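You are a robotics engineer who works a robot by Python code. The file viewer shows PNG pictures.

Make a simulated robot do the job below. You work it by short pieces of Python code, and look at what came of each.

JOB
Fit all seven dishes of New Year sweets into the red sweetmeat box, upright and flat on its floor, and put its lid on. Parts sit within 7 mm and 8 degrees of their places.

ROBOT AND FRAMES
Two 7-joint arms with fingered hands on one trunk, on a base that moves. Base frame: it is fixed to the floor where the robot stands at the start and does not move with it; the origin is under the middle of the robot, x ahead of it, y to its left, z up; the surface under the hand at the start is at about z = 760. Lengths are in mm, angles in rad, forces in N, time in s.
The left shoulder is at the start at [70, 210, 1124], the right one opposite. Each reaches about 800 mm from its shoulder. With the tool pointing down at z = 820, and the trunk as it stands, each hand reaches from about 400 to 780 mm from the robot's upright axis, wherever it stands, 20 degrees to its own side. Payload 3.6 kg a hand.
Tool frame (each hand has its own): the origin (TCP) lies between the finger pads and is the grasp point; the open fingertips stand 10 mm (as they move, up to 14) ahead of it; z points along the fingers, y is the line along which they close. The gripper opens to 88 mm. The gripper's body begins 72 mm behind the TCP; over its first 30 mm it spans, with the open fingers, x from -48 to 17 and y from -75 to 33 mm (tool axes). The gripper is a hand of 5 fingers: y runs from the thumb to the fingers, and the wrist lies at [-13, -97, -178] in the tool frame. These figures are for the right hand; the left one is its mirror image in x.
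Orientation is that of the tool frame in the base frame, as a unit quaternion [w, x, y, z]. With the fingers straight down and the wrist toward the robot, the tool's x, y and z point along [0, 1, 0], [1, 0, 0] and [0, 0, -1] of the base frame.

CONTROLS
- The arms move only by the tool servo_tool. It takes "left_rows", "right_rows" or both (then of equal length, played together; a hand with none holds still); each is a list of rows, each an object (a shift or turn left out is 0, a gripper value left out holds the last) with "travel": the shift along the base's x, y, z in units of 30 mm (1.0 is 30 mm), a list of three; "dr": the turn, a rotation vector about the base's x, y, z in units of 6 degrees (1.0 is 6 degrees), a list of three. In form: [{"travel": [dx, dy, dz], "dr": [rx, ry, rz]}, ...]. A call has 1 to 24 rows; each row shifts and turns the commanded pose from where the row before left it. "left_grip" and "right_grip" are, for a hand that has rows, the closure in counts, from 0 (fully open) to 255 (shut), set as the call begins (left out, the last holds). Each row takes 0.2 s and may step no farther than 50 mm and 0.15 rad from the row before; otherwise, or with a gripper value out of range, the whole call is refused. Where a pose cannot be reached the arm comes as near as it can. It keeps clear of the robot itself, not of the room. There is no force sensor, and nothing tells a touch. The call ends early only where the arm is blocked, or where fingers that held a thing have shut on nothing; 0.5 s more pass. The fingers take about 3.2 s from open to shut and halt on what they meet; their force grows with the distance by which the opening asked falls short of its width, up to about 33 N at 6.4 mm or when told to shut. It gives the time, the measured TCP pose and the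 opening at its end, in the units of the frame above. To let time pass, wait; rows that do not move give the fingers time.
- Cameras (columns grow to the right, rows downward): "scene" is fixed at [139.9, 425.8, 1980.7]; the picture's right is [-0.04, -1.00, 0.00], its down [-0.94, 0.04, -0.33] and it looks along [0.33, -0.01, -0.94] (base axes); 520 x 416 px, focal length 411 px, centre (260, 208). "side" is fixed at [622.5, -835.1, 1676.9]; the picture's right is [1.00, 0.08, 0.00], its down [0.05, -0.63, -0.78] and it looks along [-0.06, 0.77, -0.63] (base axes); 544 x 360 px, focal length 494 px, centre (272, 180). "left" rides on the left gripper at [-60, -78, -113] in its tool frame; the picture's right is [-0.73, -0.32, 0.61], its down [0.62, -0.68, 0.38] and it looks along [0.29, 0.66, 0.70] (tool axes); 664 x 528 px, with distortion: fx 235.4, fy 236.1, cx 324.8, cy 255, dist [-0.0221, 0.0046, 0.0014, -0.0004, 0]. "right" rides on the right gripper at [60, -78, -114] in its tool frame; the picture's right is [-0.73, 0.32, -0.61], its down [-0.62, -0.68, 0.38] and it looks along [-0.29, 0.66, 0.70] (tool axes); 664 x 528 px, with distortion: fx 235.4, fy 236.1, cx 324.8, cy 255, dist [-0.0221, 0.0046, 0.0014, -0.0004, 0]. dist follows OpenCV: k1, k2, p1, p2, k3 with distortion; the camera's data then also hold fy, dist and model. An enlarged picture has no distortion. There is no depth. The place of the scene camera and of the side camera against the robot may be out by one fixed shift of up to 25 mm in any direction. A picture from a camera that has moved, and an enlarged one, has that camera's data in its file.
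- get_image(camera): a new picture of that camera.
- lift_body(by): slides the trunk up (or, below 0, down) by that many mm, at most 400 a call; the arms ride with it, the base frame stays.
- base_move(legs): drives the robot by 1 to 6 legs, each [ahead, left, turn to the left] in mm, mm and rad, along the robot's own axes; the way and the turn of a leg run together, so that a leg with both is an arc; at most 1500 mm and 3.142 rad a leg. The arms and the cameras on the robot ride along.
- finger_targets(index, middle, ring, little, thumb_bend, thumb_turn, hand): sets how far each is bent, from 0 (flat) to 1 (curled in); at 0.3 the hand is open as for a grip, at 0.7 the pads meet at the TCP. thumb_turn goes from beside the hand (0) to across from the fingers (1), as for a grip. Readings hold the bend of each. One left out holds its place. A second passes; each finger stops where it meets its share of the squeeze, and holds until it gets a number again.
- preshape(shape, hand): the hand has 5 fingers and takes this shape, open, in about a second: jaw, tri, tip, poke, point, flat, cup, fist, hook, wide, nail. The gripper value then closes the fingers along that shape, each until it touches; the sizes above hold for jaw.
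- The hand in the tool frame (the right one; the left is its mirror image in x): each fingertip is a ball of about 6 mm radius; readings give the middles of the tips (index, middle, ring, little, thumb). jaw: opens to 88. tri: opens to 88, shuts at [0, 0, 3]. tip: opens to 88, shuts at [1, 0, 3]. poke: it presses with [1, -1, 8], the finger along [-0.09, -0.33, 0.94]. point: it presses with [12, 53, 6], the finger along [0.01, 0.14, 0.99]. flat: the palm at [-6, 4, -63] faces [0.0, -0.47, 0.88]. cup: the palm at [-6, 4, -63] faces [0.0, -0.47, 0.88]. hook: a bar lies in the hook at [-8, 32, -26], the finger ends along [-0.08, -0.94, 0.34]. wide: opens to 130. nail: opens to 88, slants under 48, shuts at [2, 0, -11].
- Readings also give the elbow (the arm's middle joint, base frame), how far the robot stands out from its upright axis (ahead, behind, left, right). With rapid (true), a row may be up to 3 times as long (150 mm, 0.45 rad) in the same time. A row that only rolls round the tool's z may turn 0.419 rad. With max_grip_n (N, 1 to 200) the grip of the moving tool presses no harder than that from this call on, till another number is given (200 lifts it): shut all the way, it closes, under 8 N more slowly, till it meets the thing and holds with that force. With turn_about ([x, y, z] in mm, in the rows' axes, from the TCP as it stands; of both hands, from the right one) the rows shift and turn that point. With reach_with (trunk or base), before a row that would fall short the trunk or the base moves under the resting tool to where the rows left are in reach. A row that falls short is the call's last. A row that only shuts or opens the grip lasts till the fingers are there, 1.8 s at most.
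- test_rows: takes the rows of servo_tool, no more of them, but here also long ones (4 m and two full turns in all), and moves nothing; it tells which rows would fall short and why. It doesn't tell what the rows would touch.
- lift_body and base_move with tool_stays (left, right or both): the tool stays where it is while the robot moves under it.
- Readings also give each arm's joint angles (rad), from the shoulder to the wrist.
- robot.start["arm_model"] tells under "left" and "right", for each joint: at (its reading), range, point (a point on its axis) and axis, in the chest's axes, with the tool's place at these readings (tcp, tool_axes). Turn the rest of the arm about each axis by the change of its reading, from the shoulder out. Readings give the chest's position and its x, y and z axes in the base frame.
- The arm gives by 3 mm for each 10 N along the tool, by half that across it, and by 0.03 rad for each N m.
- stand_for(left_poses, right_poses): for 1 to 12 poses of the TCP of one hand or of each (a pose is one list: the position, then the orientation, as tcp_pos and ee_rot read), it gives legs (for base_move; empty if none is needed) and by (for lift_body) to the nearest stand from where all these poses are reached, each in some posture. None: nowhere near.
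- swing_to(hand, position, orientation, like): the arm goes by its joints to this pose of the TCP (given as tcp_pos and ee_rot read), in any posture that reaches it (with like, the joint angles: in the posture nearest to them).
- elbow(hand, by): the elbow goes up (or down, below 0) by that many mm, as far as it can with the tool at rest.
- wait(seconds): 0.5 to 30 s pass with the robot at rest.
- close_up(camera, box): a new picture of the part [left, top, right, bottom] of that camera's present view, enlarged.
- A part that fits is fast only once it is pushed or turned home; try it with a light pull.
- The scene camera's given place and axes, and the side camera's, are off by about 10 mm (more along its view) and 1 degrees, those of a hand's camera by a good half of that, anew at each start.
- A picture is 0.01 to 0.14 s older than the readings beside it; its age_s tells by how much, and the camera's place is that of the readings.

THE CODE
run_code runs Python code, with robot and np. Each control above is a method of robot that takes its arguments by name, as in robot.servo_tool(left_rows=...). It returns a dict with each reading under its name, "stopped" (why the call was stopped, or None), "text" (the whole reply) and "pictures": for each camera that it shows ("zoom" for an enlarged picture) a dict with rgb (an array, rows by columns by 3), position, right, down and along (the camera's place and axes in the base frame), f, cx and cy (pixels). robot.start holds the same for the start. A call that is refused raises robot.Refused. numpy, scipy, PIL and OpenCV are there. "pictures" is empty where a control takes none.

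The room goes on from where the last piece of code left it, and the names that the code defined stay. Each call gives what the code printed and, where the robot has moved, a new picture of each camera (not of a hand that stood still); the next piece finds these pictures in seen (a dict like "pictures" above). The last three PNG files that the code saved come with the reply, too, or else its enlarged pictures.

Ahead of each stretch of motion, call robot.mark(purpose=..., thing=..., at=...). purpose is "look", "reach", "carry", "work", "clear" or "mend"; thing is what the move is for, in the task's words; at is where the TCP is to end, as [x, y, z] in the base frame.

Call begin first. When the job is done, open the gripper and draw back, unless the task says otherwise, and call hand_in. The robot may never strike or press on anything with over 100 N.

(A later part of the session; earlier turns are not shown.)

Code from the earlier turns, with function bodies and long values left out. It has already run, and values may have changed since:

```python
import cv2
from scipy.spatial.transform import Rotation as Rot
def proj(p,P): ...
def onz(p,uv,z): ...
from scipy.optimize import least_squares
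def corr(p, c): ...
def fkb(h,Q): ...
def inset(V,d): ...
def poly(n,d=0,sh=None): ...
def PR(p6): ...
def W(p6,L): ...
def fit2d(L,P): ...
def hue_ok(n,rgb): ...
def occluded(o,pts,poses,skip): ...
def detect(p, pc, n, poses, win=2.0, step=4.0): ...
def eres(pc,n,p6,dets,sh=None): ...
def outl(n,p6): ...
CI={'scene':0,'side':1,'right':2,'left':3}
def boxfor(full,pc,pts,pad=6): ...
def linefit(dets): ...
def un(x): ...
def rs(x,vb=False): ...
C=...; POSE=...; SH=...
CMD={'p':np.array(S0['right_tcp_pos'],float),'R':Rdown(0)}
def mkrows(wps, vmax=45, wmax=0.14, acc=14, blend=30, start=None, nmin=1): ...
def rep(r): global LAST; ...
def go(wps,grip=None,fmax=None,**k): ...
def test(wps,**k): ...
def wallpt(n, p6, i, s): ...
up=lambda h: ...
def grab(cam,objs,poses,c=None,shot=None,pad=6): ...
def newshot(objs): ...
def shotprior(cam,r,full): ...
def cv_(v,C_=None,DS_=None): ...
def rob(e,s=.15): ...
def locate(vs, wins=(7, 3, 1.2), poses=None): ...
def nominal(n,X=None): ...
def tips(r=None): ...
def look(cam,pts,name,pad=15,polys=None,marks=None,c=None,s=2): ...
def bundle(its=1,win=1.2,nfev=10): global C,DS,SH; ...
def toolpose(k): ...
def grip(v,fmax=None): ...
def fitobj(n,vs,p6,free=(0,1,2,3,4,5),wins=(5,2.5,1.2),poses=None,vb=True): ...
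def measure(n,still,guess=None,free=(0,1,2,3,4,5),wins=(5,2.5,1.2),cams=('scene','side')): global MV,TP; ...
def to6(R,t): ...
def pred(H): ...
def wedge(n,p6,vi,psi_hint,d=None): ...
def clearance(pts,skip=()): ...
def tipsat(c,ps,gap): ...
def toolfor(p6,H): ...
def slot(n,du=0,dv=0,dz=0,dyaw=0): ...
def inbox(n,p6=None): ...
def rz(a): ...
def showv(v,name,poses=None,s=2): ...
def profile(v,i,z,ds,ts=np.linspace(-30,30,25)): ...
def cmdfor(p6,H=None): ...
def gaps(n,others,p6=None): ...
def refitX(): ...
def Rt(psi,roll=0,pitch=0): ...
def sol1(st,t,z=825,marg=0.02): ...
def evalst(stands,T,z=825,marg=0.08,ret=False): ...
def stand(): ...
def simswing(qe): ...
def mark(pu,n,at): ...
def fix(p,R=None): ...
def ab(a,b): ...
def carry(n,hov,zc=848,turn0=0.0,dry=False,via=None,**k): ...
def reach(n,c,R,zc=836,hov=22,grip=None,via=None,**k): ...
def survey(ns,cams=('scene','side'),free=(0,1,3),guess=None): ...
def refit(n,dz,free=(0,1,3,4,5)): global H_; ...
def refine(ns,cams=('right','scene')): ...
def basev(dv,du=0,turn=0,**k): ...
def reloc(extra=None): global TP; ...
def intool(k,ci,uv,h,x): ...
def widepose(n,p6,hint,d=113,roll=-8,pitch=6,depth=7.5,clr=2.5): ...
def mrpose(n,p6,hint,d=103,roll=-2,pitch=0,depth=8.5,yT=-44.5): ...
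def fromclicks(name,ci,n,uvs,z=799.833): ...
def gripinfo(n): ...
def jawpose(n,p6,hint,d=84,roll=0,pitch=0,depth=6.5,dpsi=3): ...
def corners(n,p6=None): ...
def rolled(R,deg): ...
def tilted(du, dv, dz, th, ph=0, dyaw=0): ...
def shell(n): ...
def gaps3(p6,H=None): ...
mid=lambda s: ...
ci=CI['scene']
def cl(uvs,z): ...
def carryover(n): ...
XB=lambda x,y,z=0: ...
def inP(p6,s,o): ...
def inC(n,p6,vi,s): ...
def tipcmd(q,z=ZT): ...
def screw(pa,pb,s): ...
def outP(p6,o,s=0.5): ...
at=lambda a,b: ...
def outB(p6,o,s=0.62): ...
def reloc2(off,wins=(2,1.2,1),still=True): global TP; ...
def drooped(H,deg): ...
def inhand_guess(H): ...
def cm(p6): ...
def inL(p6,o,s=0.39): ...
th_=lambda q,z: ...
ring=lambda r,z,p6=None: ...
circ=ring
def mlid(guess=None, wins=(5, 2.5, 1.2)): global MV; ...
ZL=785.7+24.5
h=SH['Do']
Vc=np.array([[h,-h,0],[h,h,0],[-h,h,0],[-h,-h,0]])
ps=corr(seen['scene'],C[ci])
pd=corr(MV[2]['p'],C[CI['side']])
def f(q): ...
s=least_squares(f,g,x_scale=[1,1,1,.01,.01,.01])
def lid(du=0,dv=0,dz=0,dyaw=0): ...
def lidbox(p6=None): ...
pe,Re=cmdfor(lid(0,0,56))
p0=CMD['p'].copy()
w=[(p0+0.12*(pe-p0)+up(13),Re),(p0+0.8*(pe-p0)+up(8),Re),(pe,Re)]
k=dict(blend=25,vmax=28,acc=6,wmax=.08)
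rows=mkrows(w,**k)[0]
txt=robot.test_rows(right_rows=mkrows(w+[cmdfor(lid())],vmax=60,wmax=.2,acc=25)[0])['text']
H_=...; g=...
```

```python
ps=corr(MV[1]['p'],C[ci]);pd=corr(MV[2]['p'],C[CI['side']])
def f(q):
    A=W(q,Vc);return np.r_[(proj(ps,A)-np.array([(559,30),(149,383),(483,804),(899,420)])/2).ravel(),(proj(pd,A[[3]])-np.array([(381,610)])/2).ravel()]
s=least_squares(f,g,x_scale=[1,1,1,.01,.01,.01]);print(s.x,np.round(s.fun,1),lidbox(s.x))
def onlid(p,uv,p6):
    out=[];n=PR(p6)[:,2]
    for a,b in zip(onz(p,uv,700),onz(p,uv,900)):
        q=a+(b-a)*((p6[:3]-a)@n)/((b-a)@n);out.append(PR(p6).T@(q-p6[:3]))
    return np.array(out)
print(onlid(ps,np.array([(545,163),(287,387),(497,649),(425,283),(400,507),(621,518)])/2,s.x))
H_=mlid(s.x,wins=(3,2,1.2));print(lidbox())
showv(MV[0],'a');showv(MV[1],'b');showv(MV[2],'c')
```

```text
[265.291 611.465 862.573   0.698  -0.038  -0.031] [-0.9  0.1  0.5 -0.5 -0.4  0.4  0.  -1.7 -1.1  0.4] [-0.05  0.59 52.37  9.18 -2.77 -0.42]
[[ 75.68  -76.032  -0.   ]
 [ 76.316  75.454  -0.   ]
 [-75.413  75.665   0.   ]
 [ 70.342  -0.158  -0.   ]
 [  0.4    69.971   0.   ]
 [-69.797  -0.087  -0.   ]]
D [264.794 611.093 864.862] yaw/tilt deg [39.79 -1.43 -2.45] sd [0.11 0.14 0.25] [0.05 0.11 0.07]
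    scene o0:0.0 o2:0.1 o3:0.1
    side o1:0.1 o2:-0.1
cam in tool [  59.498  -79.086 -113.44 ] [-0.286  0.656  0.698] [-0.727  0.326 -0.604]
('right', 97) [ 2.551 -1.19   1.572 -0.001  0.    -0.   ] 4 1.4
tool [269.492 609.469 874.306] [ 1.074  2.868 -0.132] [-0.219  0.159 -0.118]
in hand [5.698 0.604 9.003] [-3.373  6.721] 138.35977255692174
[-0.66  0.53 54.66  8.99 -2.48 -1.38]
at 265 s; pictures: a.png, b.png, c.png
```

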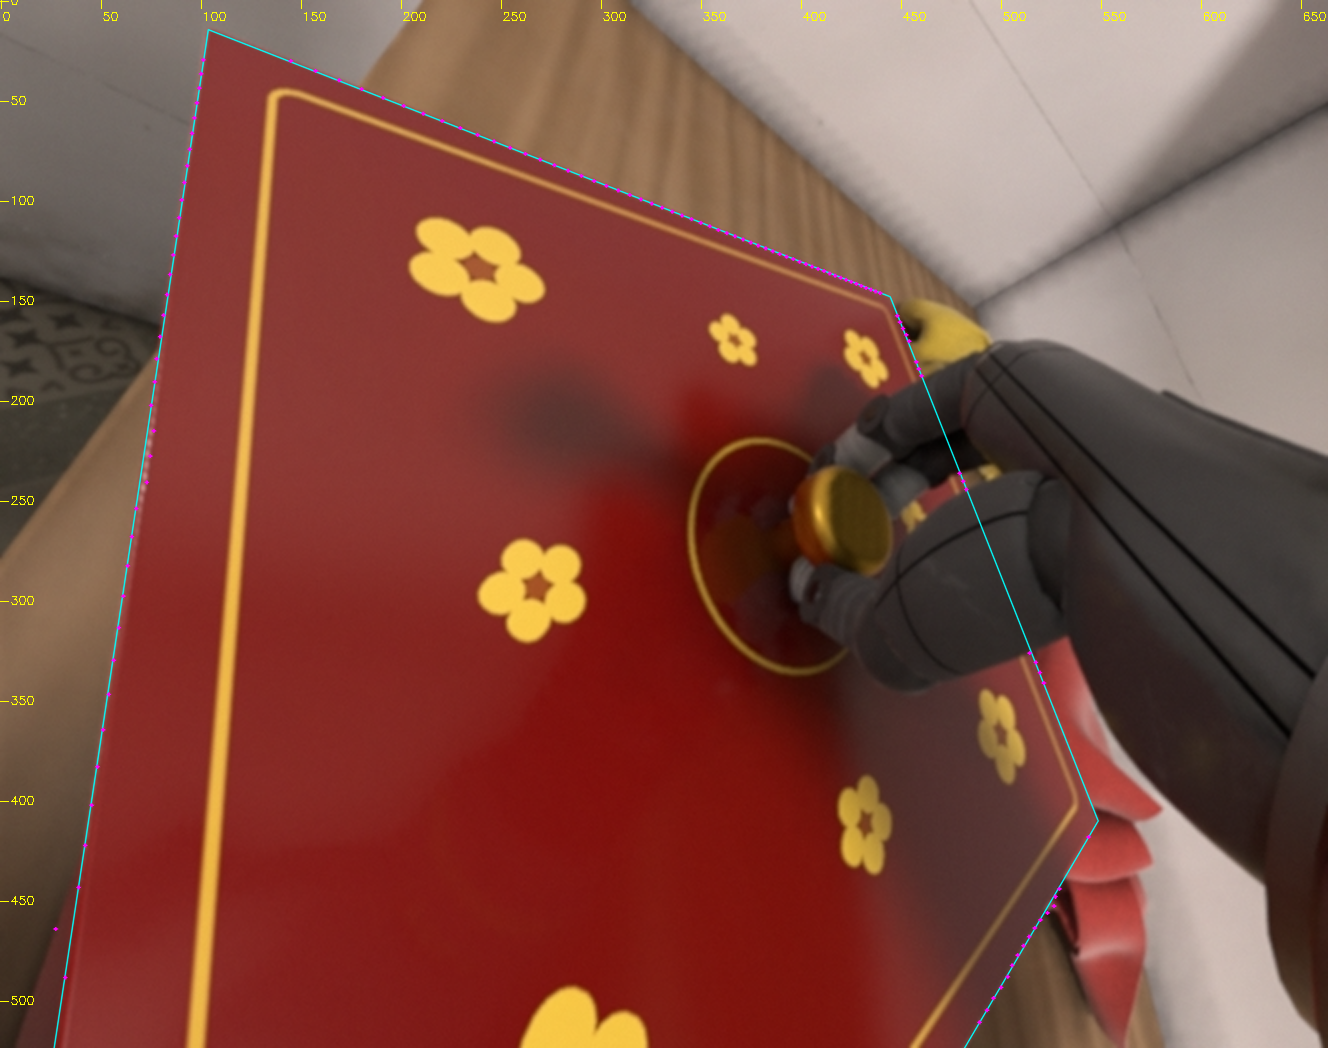

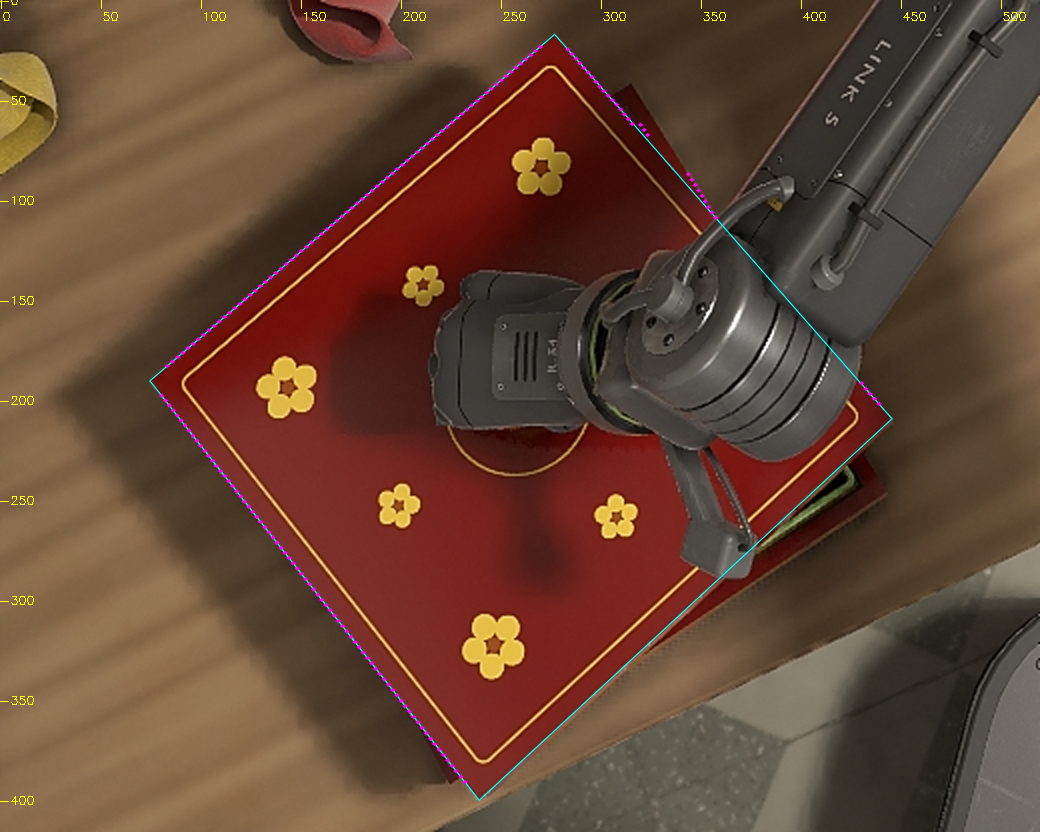

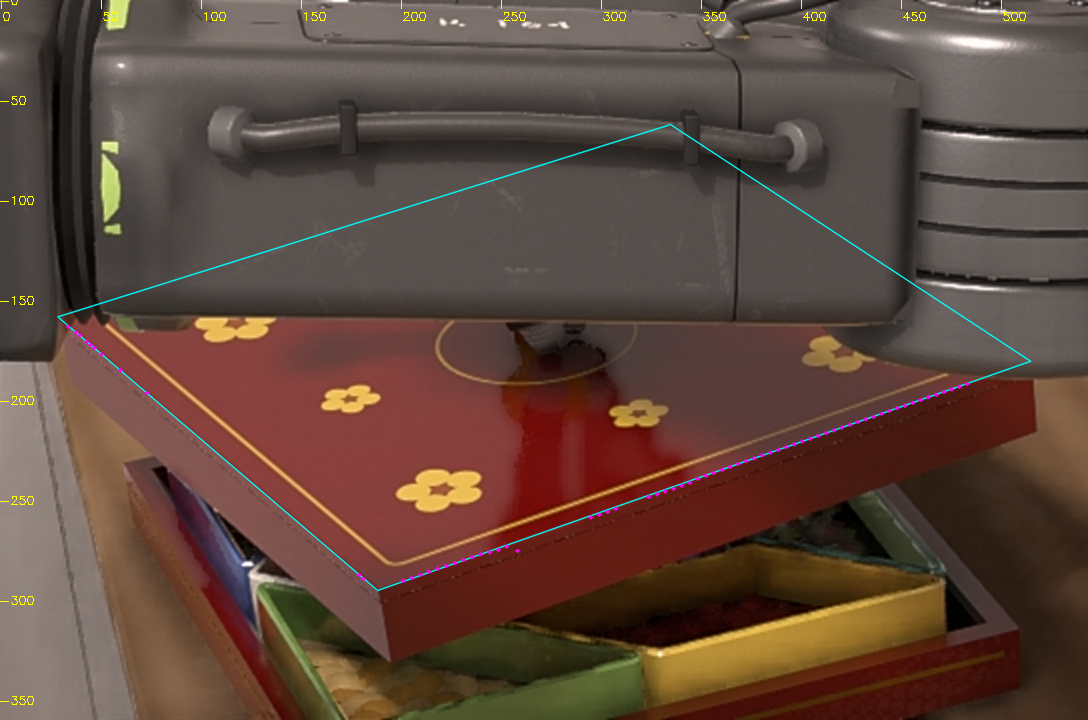

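```python
FL=np.array([[a*75.7,b*75.7,0] for a in(1,-1) for b in(1,-1)]+[[70,0,0],[-70,0,0],[0,70,0],[0,-70,0]])
def blobs(p):
    im=p['rgb'].astype(float);m=((im[...,1]>0.62*im[...,0])&(im[...,2]<0.62*im[...,1])&(im[...,0]>110)&(im[...,1]<im[...,0])).astype(np.uint8)
    out=[]
    for c in cv2.findContours(m,cv2.RETR_LIST,cv2.CHAIN_APPROX_NONE)[0]:
        a=cv2.contourArea(c)
        if 60<a<5000 and a>0.72*cv2.contourArea(cv2.convexHull(c)) and cv2.contourArea(c,True)<0:
            M=cv2.moments(c);out.append([M['m10']/M['m00']+.5,M['m01']/M['m00']+.5])
    return np.array(out).reshape(-1,2)
def lidguess(g):
    po={**POSE,'D':g};vs=sum([grab(c,['D'],po,shot=-1,pad=14)[0] for c in ('scene','side','right')],[])
    cams=[corr(v['p'],C[CI[v['cam']]]) for v in vs];B=[blobs(v['p']) for v in vs];q=g.copy()
    for use,gate in (((0,),30),((0,1,2),22),((0,1,2),8)):
        mt=[]
        for i in use:
            if not len(B[i]): continue
            L=onlid(cams[i],B[i],q);d=np.linalg.norm(L[:,None]-FL[None],axis=2)
            mt+=[(i,B[i][j],d[j].argmin()) for j in range(len(L)) if d[j].min()<gate]
        f=lambda x:np.r_[np.concatenate([(proj(cams[i],W(x,FL[[k]]))[0]-b)*(0.3 if i==2 else 1) for i,b,k in mt]),(x-g)/[2,2,1.5,1,.05,.05]]
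        q=least_squares(f,q,x_scale=[1,1,1,.01,.01,.01],loss='soft_l1').x
    print('flowers',len(mt),lidbox(q));return q
lidguess(g)
t0=LAST['time'];y0=np.degrees(np.arctan2(H_[0][1,0],H_[0][0,0]))
go([cmdfor(lid(-0.5,0,29,-1.5))],fmax=14,vmax=9,acc=3,wmax=.05)
g=pred(H_);g[:3]+=[1.1,1,.2]
H_=mlid(lidguess(g),wins=(3,2,1.2));print(lidbox(),'dt',LAST['time']-t0,'drift',np.degrees(np.arctan2(H_[0][1,0],H_[0][0,0]))-y0)
showv(MV[1],'b');showv(MV[2],'c')
```

```text
flowers 17 [-0.62  0.54 53.51  9.08 -3.25 -0.77]
t 266.6 stopped None tcp [268.1 605.9 847.8] err [-0.705  0.799 -0.729] rot err deg [-0.251 -0.161 -0.268]
 gap 16.3 [0.66, 0.71, 1.0, 1.0, 0.61, 1.0] [[6.1, 11.6, 2.2], [-7.7, 5.0, 0.0], [-20.9, -4.4, -55.6], [-29.9, -4.6, -59.1], [1.2, -10.1, 0.7]]
 q [1.3, 1.052, -1.691, 2.29, 0.452, -1.225, 1.372] elbow [465.6, 302.2, 1075.8] base [-52.6, 220.2, 1.256] chest [-50.0, 220.0, 1124.6]
flowers 20 [-2.45  0.24 27.55 -6.95  2.58  1.52]
D [263.401 609.611 837.778] yaw/tilt deg [23.94  1.79  2.86] sd [0.08 0.15 0.46] [0.05 0.17 0.14]
    scene o0:-0.1 o1:-0.2 o2:-0.1 o3:0.1
    side o1:-0.0 o2:-0.1 o3:-0.3
cam in tool [  58.327  -77.31  -114.437] [-0.288  0.659  0.695] [-0.725  0.324 -0.608]
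('right', 98) [ 0.49  -0.624  1.641 -0.001 -0.002  0.   ] 4 0.7
tool [269.923 607.69  847.955] [ 1.118  2.589 -0.574] [-0.17  -0.079 -0.107]
in hand [ 7.418 -0.722  9.708] [-6.807  5.658] 143.82120365137104
[-2.62 -0.03 27.57 -6.85  3.    1.54] dt 1.900000000000034 drift 5.461431094449296
at 267 s; pictures: scene, right, side, b.png, c.png
```

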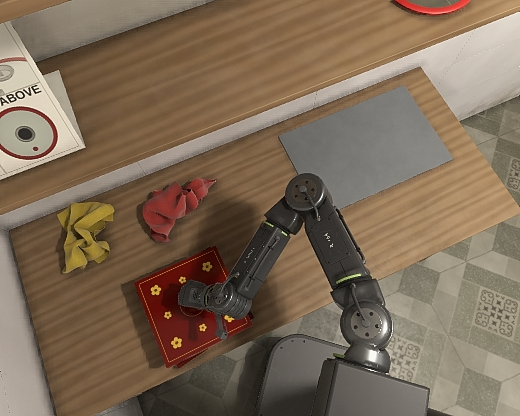

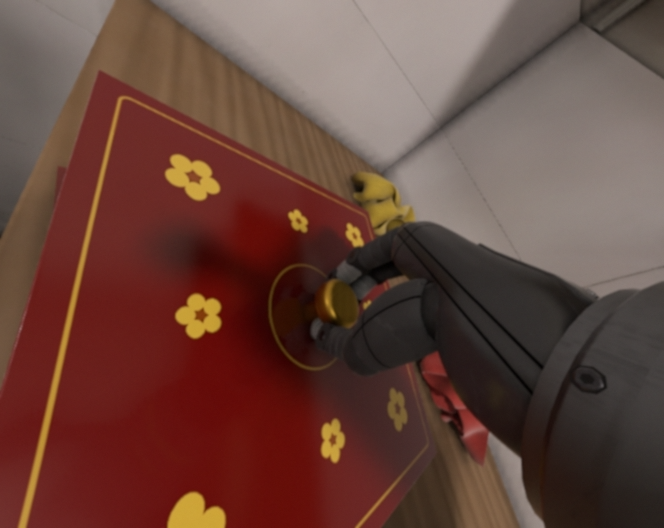

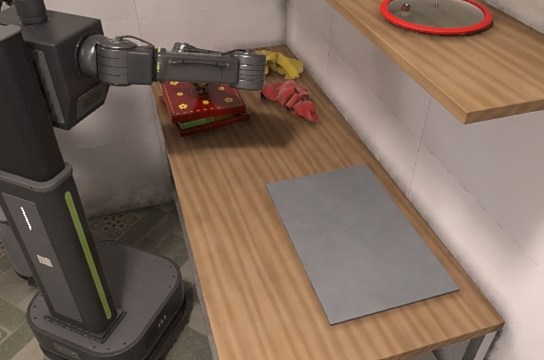

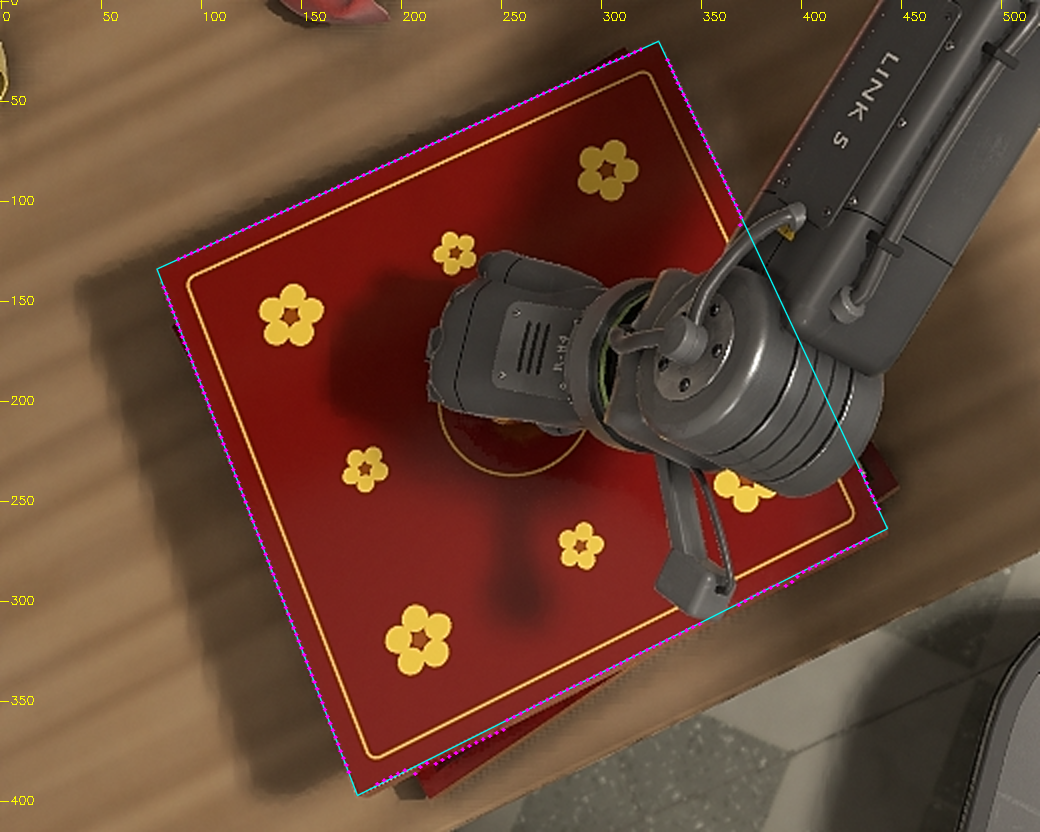

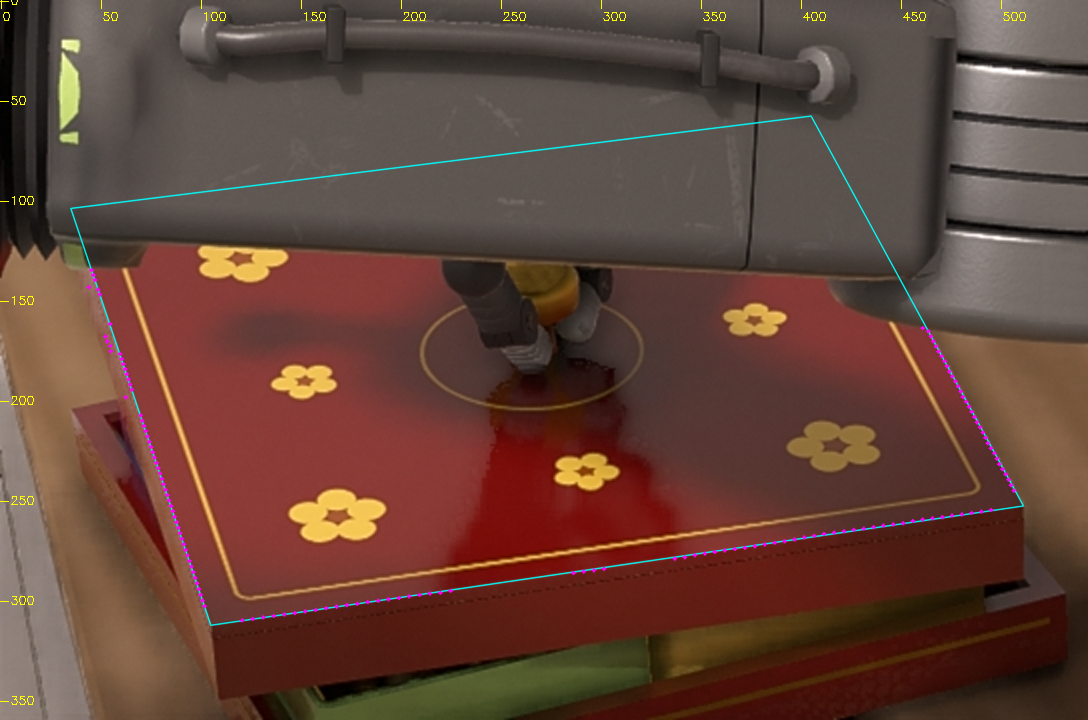

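```python
import time
for i in range(2):
    H_=mlid(lidguess(POSE['D'].copy()),wins=(3,2,1.2));print(lidbox(),robot.get_image(camera='scene').get('time'))
    time.sleep(0.5)
look('right',np.vstack([circ(40,0),circ(25,45)]),'a',pad=8,c=cv_(MV[0]),marks=TP[0]+np.array(LAST['right_fingertips'])[[0,1,4]]@TP[1].T)
look('side',np.vstack([circ(35,0),circ(25,40)]),'b',pad=3)
look('left',W(POSE['X'],[[-125,-125,-25],[0,125,70],[-125,125,-25],[0,-125,70]]),'c',pad=5,c=np.zeros(6))
```

```text
flowers 20 [-2.44  0.26 27.5  -6.97  2.57  1.55]
D [263.398 609.598 837.814] yaw/tilt deg [23.95  1.8   2.88] sd [0.08 0.15 0.46] [0.05 0.17 0.14]
    scene o0:-0.1 o1:0.2 o2:-0.1 o3:0.1
    side o1:-0.0 o2:-0.1 o3:-0.3
cam in tool [  58.327  -77.31  -114.437] [-0.288  0.659  0.695] [-0.725  0.324 -0.608]
('right', 99) [ 0.62  -0.721  1.654 -0.001 -0.003  0.   ] 4 0.6
tool [269.895 607.752 847.987] [ 1.09   2.651 -0.541] [-0.202 -0.045 -0.091]
in hand [ 7.372 -0.781  9.704] [-6.802  5.608] 143.82697154307658
[-2.63 -0.04 27.61 -6.85  3.02  1.55] None
flowers 20 [-2.44  0.28 27.48 -6.97  2.57  1.56]
D [263.404 609.612 837.781] yaw/tilt deg [23.95  1.79  2.87] sd [0.08 0.15 0.46] [0.05 0.17 0.14]
    scene o0:-0.1 o1:0.2 o2:-0.1 o3:0.1
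    side o1:-0.1 o2:-0.1 o3:-0.3
cam in tool [  58.327  -77.31  -114.437] [-0.288  0.659  0.695] [-0.725  0.324 -0.608]
('right', 100) [ 0.515 -0.646  1.66  -0.001 -0.002  0.001] 4 0.9
tool [269.916 607.712 847.945] [ 1.112  2.611 -0.584] [-0.175 -0.065 -0.108]
in hand [ 7.401 -0.738  9.696] [-6.805  5.649] 143.81815457940073
[-2.62 -0.03 27.57 -6.85  3.01  1.55] None
Traceback (most recent call last):
  File "code123", line 7, in <module>
    look('left',W(POSE['X'],[[-125,-125,-25],[0,125,70],[-125,125,-25],[0,-125,70]]),'c',pad=5,c=np.zeros(6))
    ~~~~^^^^^^^^^^^^^^^^^^^^^^^^^^^^^^^^^^^^^^^^^^^^^^^^^^^^^^^^^^^^^^^^^^^^^^^^^^^^^^^^^^^^^^^^^^^^^^^^^^^^^
  File "code19", line 7, in look
    p=robot.close_up(camera=cam,box=boxfor(full,corr(full,c),pts,pad))['pictures']['zoom'];Z[name]=p
      ~~~~~~~~~~~~~~^^^^^^^^^^^^^^^^^^^^^^^^^^^^^^^^^^^^^^^^^^^^^^^^^^
Refused: box must be a list of 4 entries
at 267 s; pictures: a.png, b.png
```

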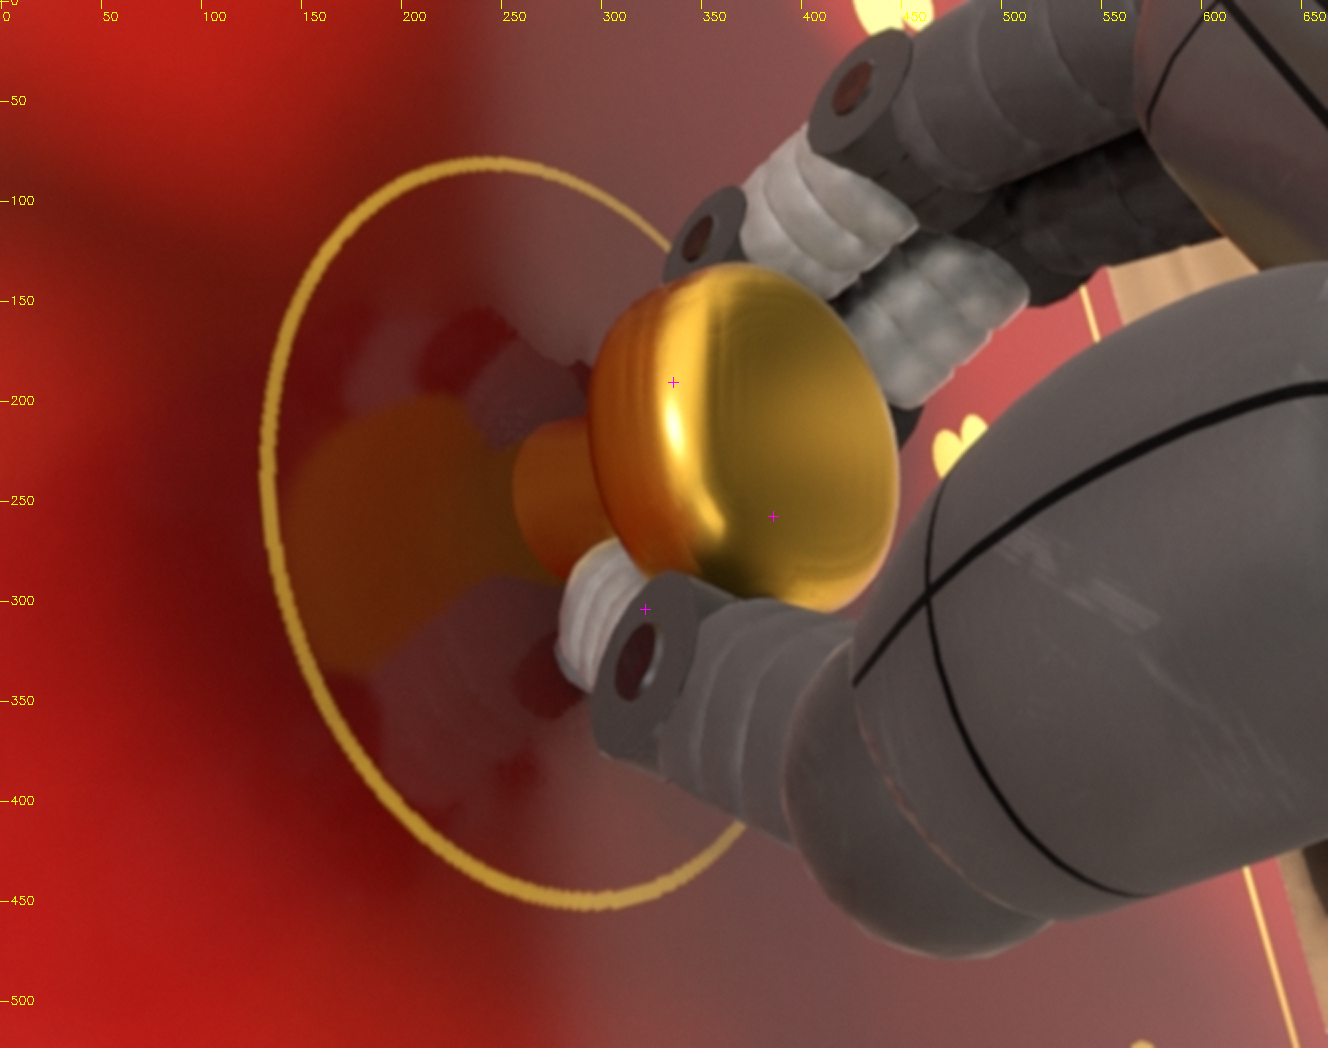

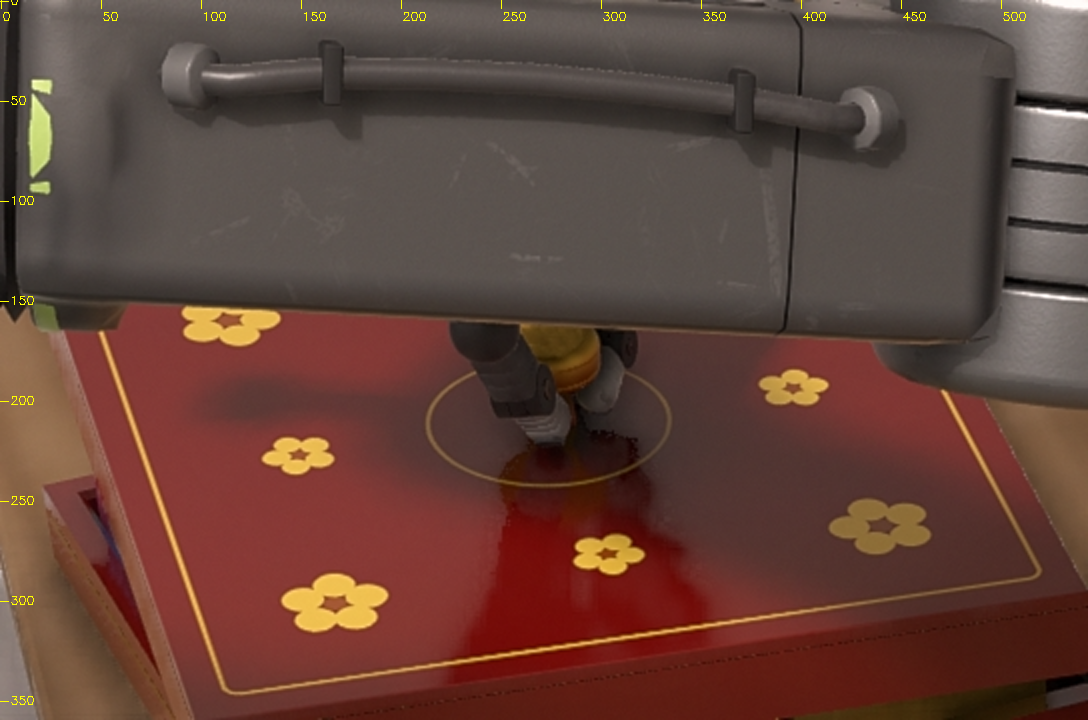

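```python
t0=LAST['time'];y0=np.degrees(np.arctan2(H_[0][1,0],H_[0][0,0]))
go([cmdfor(lid(-0.7,0,25,0))],vmax=6,acc=2.2,wmax=.04)
g=pred(H_);g[:3]+=[1.5,1.5,.2]
H_=mlid(lidguess(g),wins=(3,2,1.2));print(lidbox(),'dt',LAST['time']-t0,'drift',np.degrees(np.arctan2(H_[0][1,0],H_[0][0,0]))-y0)
showv(MV[1],'b');showv(MV[2],'c')
```

```text
t 268.5 stopped None tcp [268.7 607.  843.9] err [-1.361 -0.16  -2.422] rot err deg [-0.227 -0.104 -0.096]
 gap 16.3 [0.66, 0.71, 1.0, 1.0, 0.62, 1.0] [[6.1, 11.6, 2.2], [-7.7, 5.0, 0.0], [-20.9, -4.4, -55.6], [-29.9, -4.6, -59.1], [0.4, -10.0, -0.2]]
 q [1.319, 1.058, -1.709, 2.269, 0.483, -1.159, 1.23] elbow [466.0, 303.7, 1079.2] base [-52.6, 220.2, 1.256] chest [-50.0, 220.1, 1124.6]
flowers 19 [-1.   -0.56 24.52  2.27 -0.02  0.31]
D [265.03  610.044 834.758] yaw/tilt deg [32.98  0.16  0.31] sd [0.07 0.09 0.11] [0.04 0.07 0.05]
    scene o0:-0.1 o1:-0.1 o2:-0.1 o3:0.1
    side o0:0.0 o1:0.0 o2:-0.2 o3:-0.1
cam in tool [  58.881  -77.183 -114.603] [-0.289  0.658  0.695] [-0.726  0.323 -0.607]
('right', 101) [ 2.215 -0.625  1.372 -0.    -0.002  0.003] 4 2.0
tool [270.649 609.184 845.385] [ 0.588  2.024 -0.937] [-0.107  0.2   -0.107]
in hand [ 6.848 -0.698  9.893] [-6.834  5.541] 141.61851850524454
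[-1.   -0.49 24.55  2.18  0.3   0.18] dt 1.8999999999999773 drift -2.1996360741561887
at 268 s; pictures: scene, right, side, b.png, c.png
```

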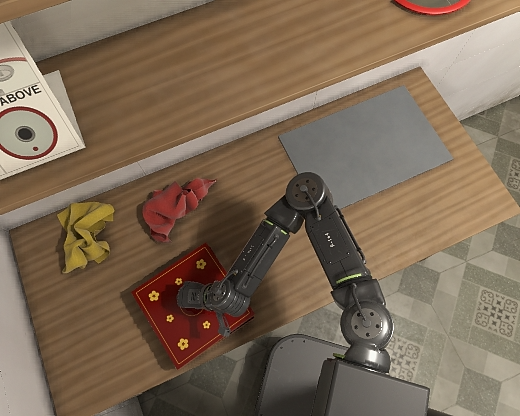

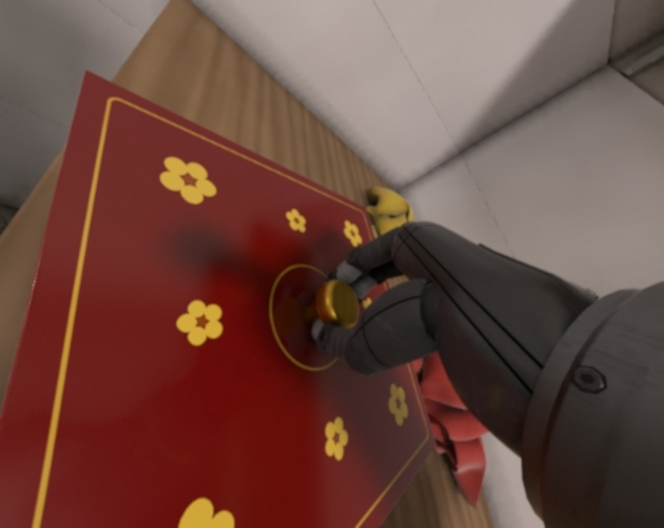

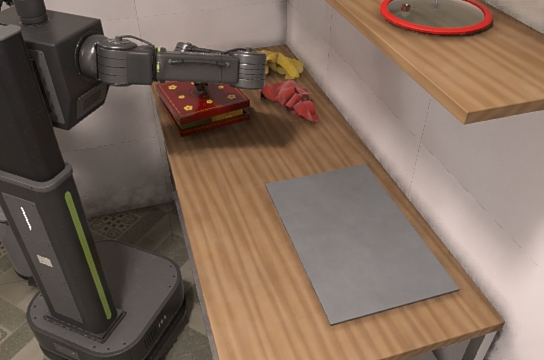

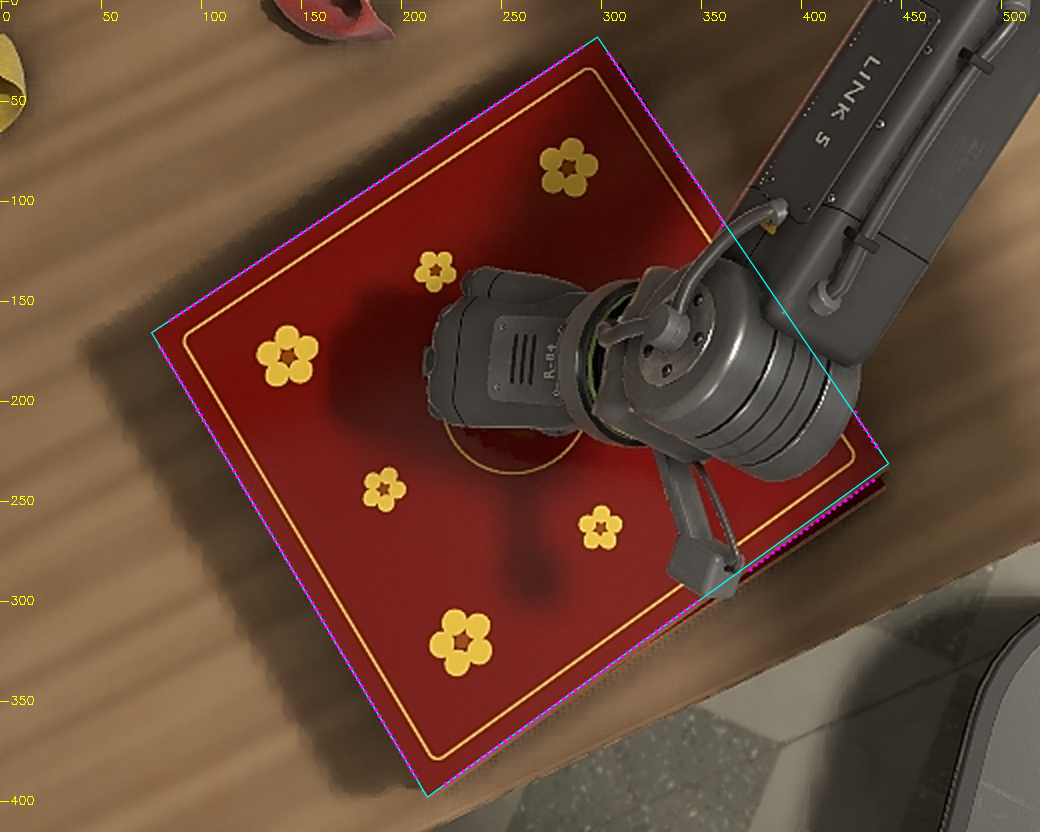

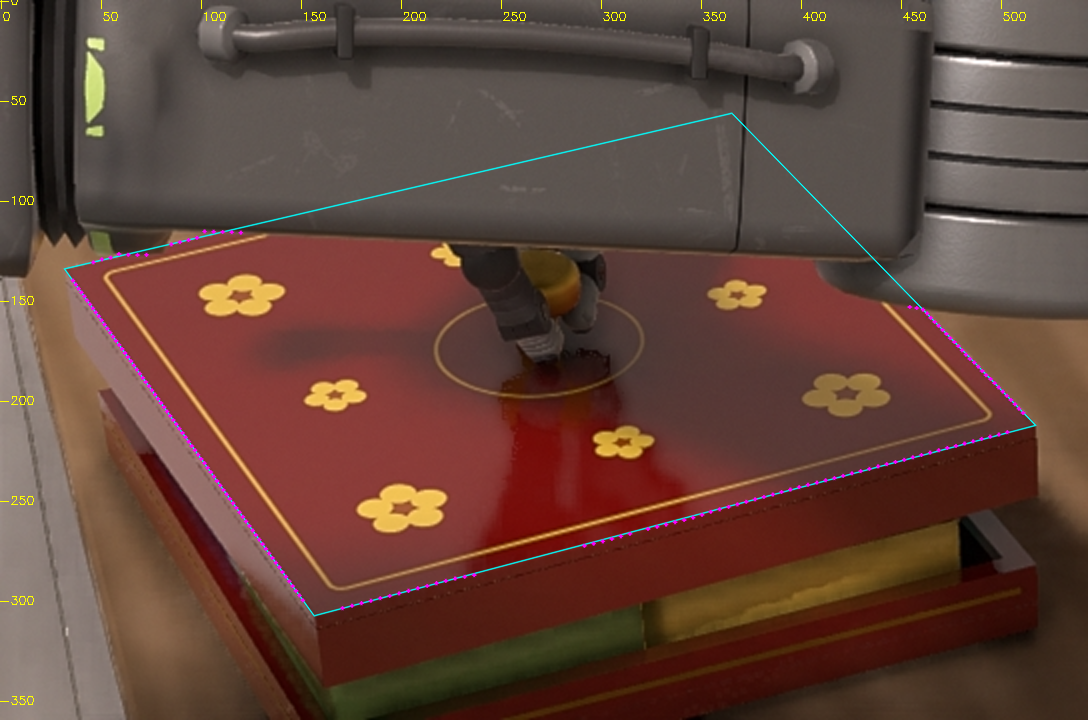

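```python
def rowsto(poses):
    p0,R0=CMD['p'],CMD['R'];rows=[]
    for p,R in poses:
        rows.append({'travel':((p-p0)/30).tolist(),'dr':(np.degrees(Rot.from_matrix(R@R0.T).as_rotvec())/6).tolist()});p0,R0=p,R
    return rows
def play(poses,**a):
    r=robot.servo_tool(right_rows=rowsto(poses),**a);CMD['p'],CMD['R']=poses[-1][0].copy(),poses[-1][1].copy();return rep(r)
t0=LAST['time'];y0=np.degrees(np.arctan2(H_[0][1,0],H_[0][0,0]))
play([cmdfor(lid(-1.2,dv,dz,dy)) for dv,dz,dy in [(-.3,23.7,.7),(0,21.7,-.8),(0,18.8,-1.1),(0,15.8,-1.35),(0,13.5,-1.7)]])
g=pred(H_);g[:3]+=[1.5,1.5,.2]
H_=mlid(lidguess(g),wins=(3,2,1.2));print(lidbox(),'dt',LAST['time']-t0,'drift',np.degrees(np.arctan2(H_[0][1,0],H_[0][0,0]))-y0)
showv(MV[1],'b');showv(MV[2],'c')
```

```text
t 269.8 stopped None tcp [267.6 607.9 839.3] err [-1.908  0.763  3.996] rot err deg [-0.061  0.138  0.21 ]
 gap 16.0 [0.67, 0.71, 1.0, 1.0, 0.61, 1.0] [[7.2, 10.8, 2.7], [-7.7, 5.0, 0.0], [-20.9, -4.4, -55.6], [-29.9, -4.6, -59.1], [-0.4, -9.7, -0.1]]
 q [1.295, 1.028, -1.703, 2.258, 0.456, -1.218, 1.292] elbow [458.6, 311.5, 1073.0] base [-52.6, 220.2, 1.256] chest [-51.6, 217.6, 1125.4]
flowers 19 [-1.17 -0.35 19.12  2.42 -0.26  0.1 ]
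D [264.798 609.985 829.284] yaw/tilt deg [33.11 -0.05 -0.04] sd [0.07 0.09 0.1 ] [0.05 0.06 0.05]
    scene o0:-0.1 o1:1.6 o2:-0.0 o3:0.1
    side o0:0.0 o1:-0.0 o2:-0.1 o3:-0.2
cam in tool [  58.985  -76.849 -114.367] [-0.289  0.658  0.695] [-0.725  0.324 -0.608]
('right', 102) [ 1.379  0.339  1.442 -0.001 -0.001  0.001] 4 0.9
tool [269.952 609.396 839.722] [0.444 2.259 4.418] [-0.022  0.245  0.227]
in hand [ 6.38  -1.212  9.678] [-6.737  5.645] 137.8977488447666
[-1.23 -0.43 19.08  2.31 -0.06 -0.01] dt 1.3000000000000114 drift -3.7207696604779414
at 270 s; pictures: scene, right, side, b.png, c.png
```

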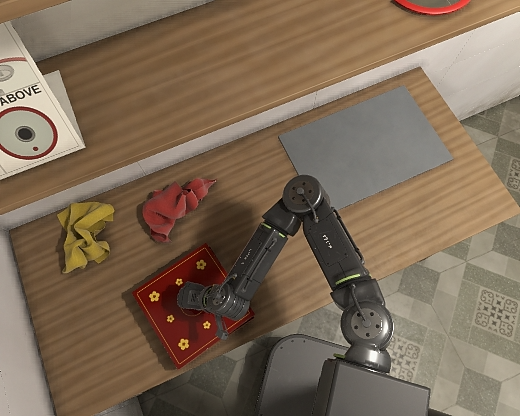

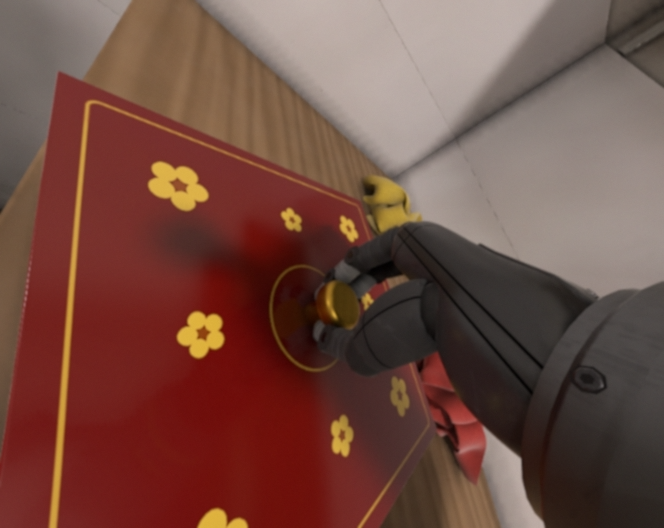

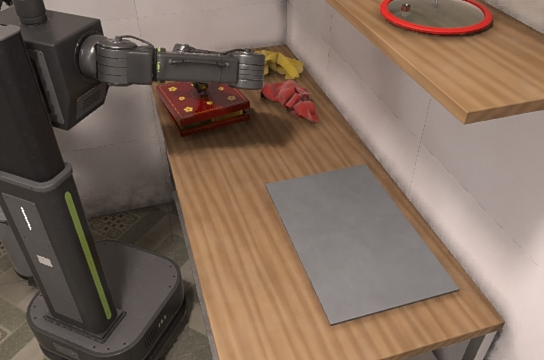

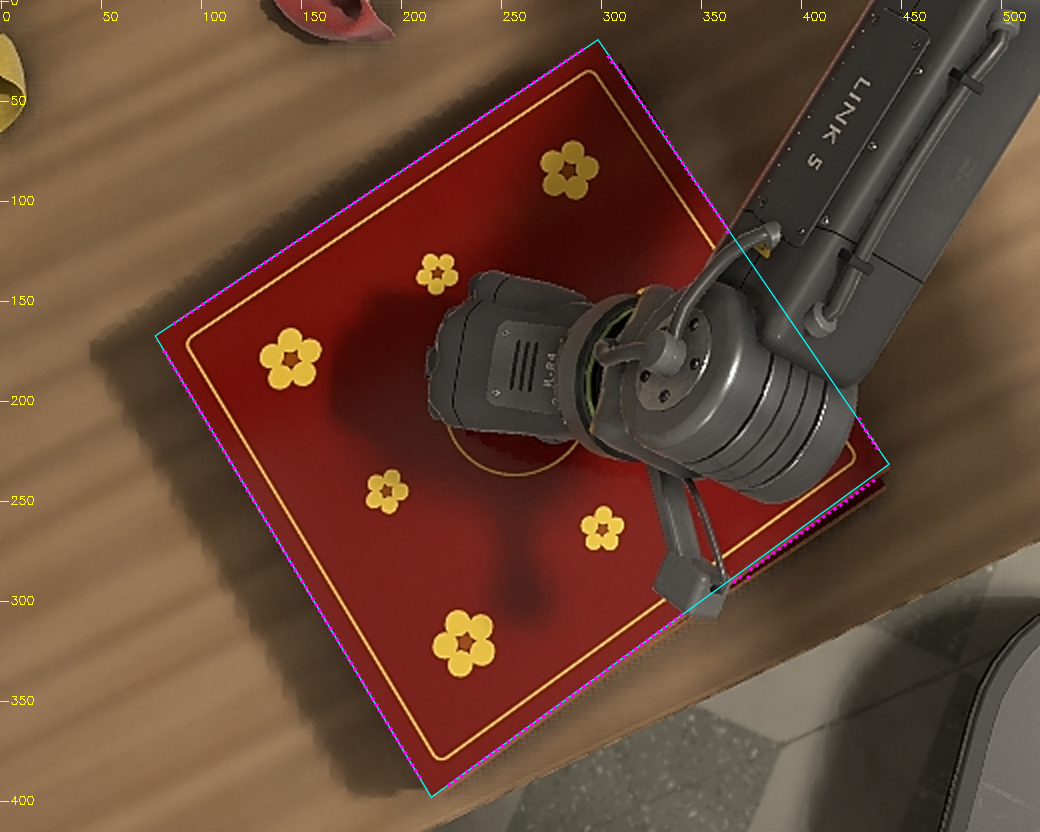

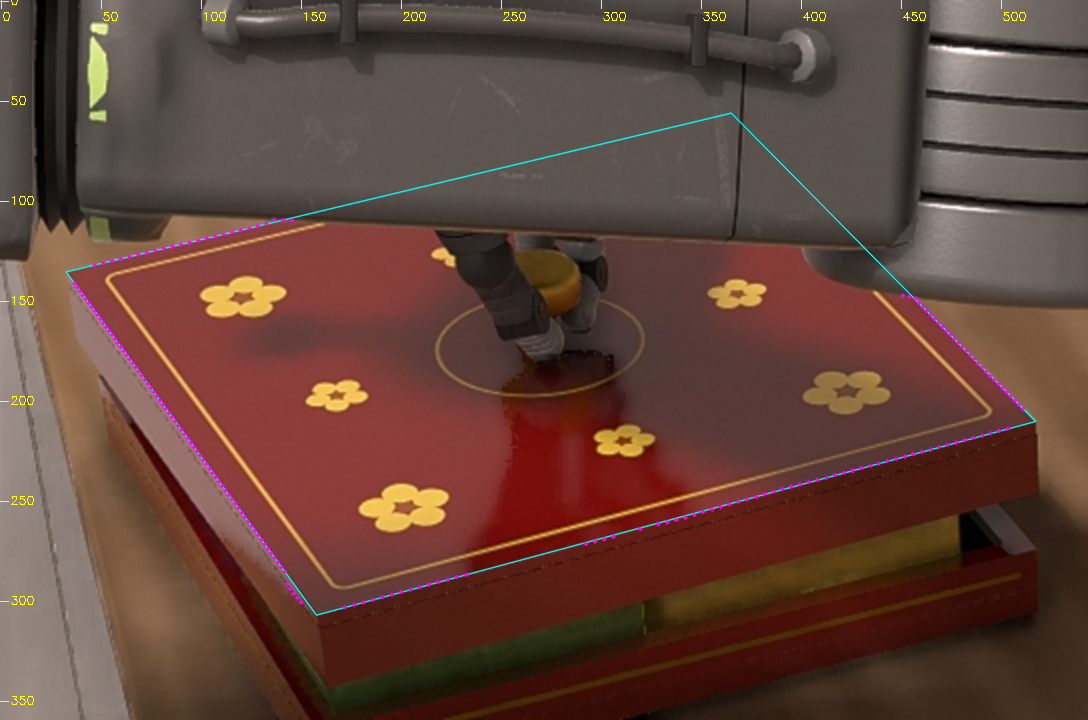

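```python
Dr=POSE['D'].copy()
Rk=Rt(np.arctan2(TP[1][1,1],TP[1][0,1]));t=np.r_[Dr[:2],Dr[2]+21.7+3]+0.6*Rk[:,0]
OFF=np.array([0.9,2.4,-0.1])
mark('mend','D',t)
play([(CMD['p']+up(2.5),CMD['R']),(CMD['p']+up(4.5),CMD['R'])]+[(CMD['p']+up(4.5),CMD['R'])]*3,right_grip=105)
go([(t-OFF,Rk)],vmax=9,acc=4,wmax=.07)
H_=mlid(Dr,wins=(3,2,1.2));print(lidbox(),TP[0]-t)
print(np.round((TP[0]+np.array(LAST['right_fingertips'])[[0,1,4]]@TP[1].T-POSE['D'][:3])@Rk*[1,1,-1],1))
look('side',np.vstack([circ(45,0),circ(35,40)]),'b',pad=3,polys=[circ(15,16.5),circ(15,26.5)],marks=TP[0]+np.array(LAST['right_fingertips'])[[0,1,4]]@TP[1].T)
```

```text
t 271.5 stopped None tcp [267.8 607.9 839.1] err [-1.708  0.763 -0.704] rot err deg [-0.185 -0.076  0.078]
 gap 52.0 [0.47, 0.47, 0.96, 0.97, 0.46, 0.99] [[6.3, 32.0, 3.1], [-7.0, 31.4, 3.1], [-21.6, -6.0, -47.4], [-31.1, -5.7, -52.1], [0.4, -32.6, 1.8]]
 q [1.295, 1.028, -1.702, 2.26, 0.459, -1.222, 1.292] elbow [460.3, 312.6, 1070.5] base [-52.6, 220.2, 1.256] chest [-50.6, 219.0, 1125.6]
t 273.2 stopped None tcp [263.3 608.9 853.6] err [-0.005  1.225 -0.484] rot err deg [-0.009 -0.114  0.138]
 gap 50.7 [0.47, 0.47, 0.95, 0.96, 0.48, 0.99] [[6.3, 32.0, 3.1], [-7.0, 31.4, 3.1], [-21.4, -6.3, -46.9], [-29.5, -6.7, -51.4], [0.4, -32.6, 1.8]]
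 q [1.34, 1.059, -1.648, 2.227, 0.7, -1.131, 1.213] elbow [465.7, 306.5, 1082.2] base [-52.6, 220.2, 1.256] chest [-50.5, 219.1, 1125.6]
D [263.222 609.02  826.301] yaw/tilt deg [31.32 -6.67 -2.81] sd [0.16 0.14 0.52] [0.08 0.15 0.26]
    scene o0:0.9 o1:1.5 o2:0.1 o3:-3.0
    side o0:-1.1 o1:-2.1
cam in tool [  60.182  -77.552 -114.332] [-0.29   0.657  0.696] [-0.726  0.323 -0.607]
('right', 103) [ 0.011 -1.055 -0.662 -0.01   0.003  0.008] 3 7.8
tool [262.694 608.184 854.543] [-0.611  0.51   0.459] [-0.084  0.023 -0.665]
in hand [-0.391  0.953 28.241] [3.846 6.03 ] 139.45081180045014
[-3.08 -0.45 16.09  0.52 -7.17  1.01] [-1.511 -1.89   0.559]
[[  6.3  31.2  25.1]
 [ -7.   30.4  25.1]
 [  1.2 -33.5  26.5]]
at 273 s; pictures: scene, right, side, b.png
```

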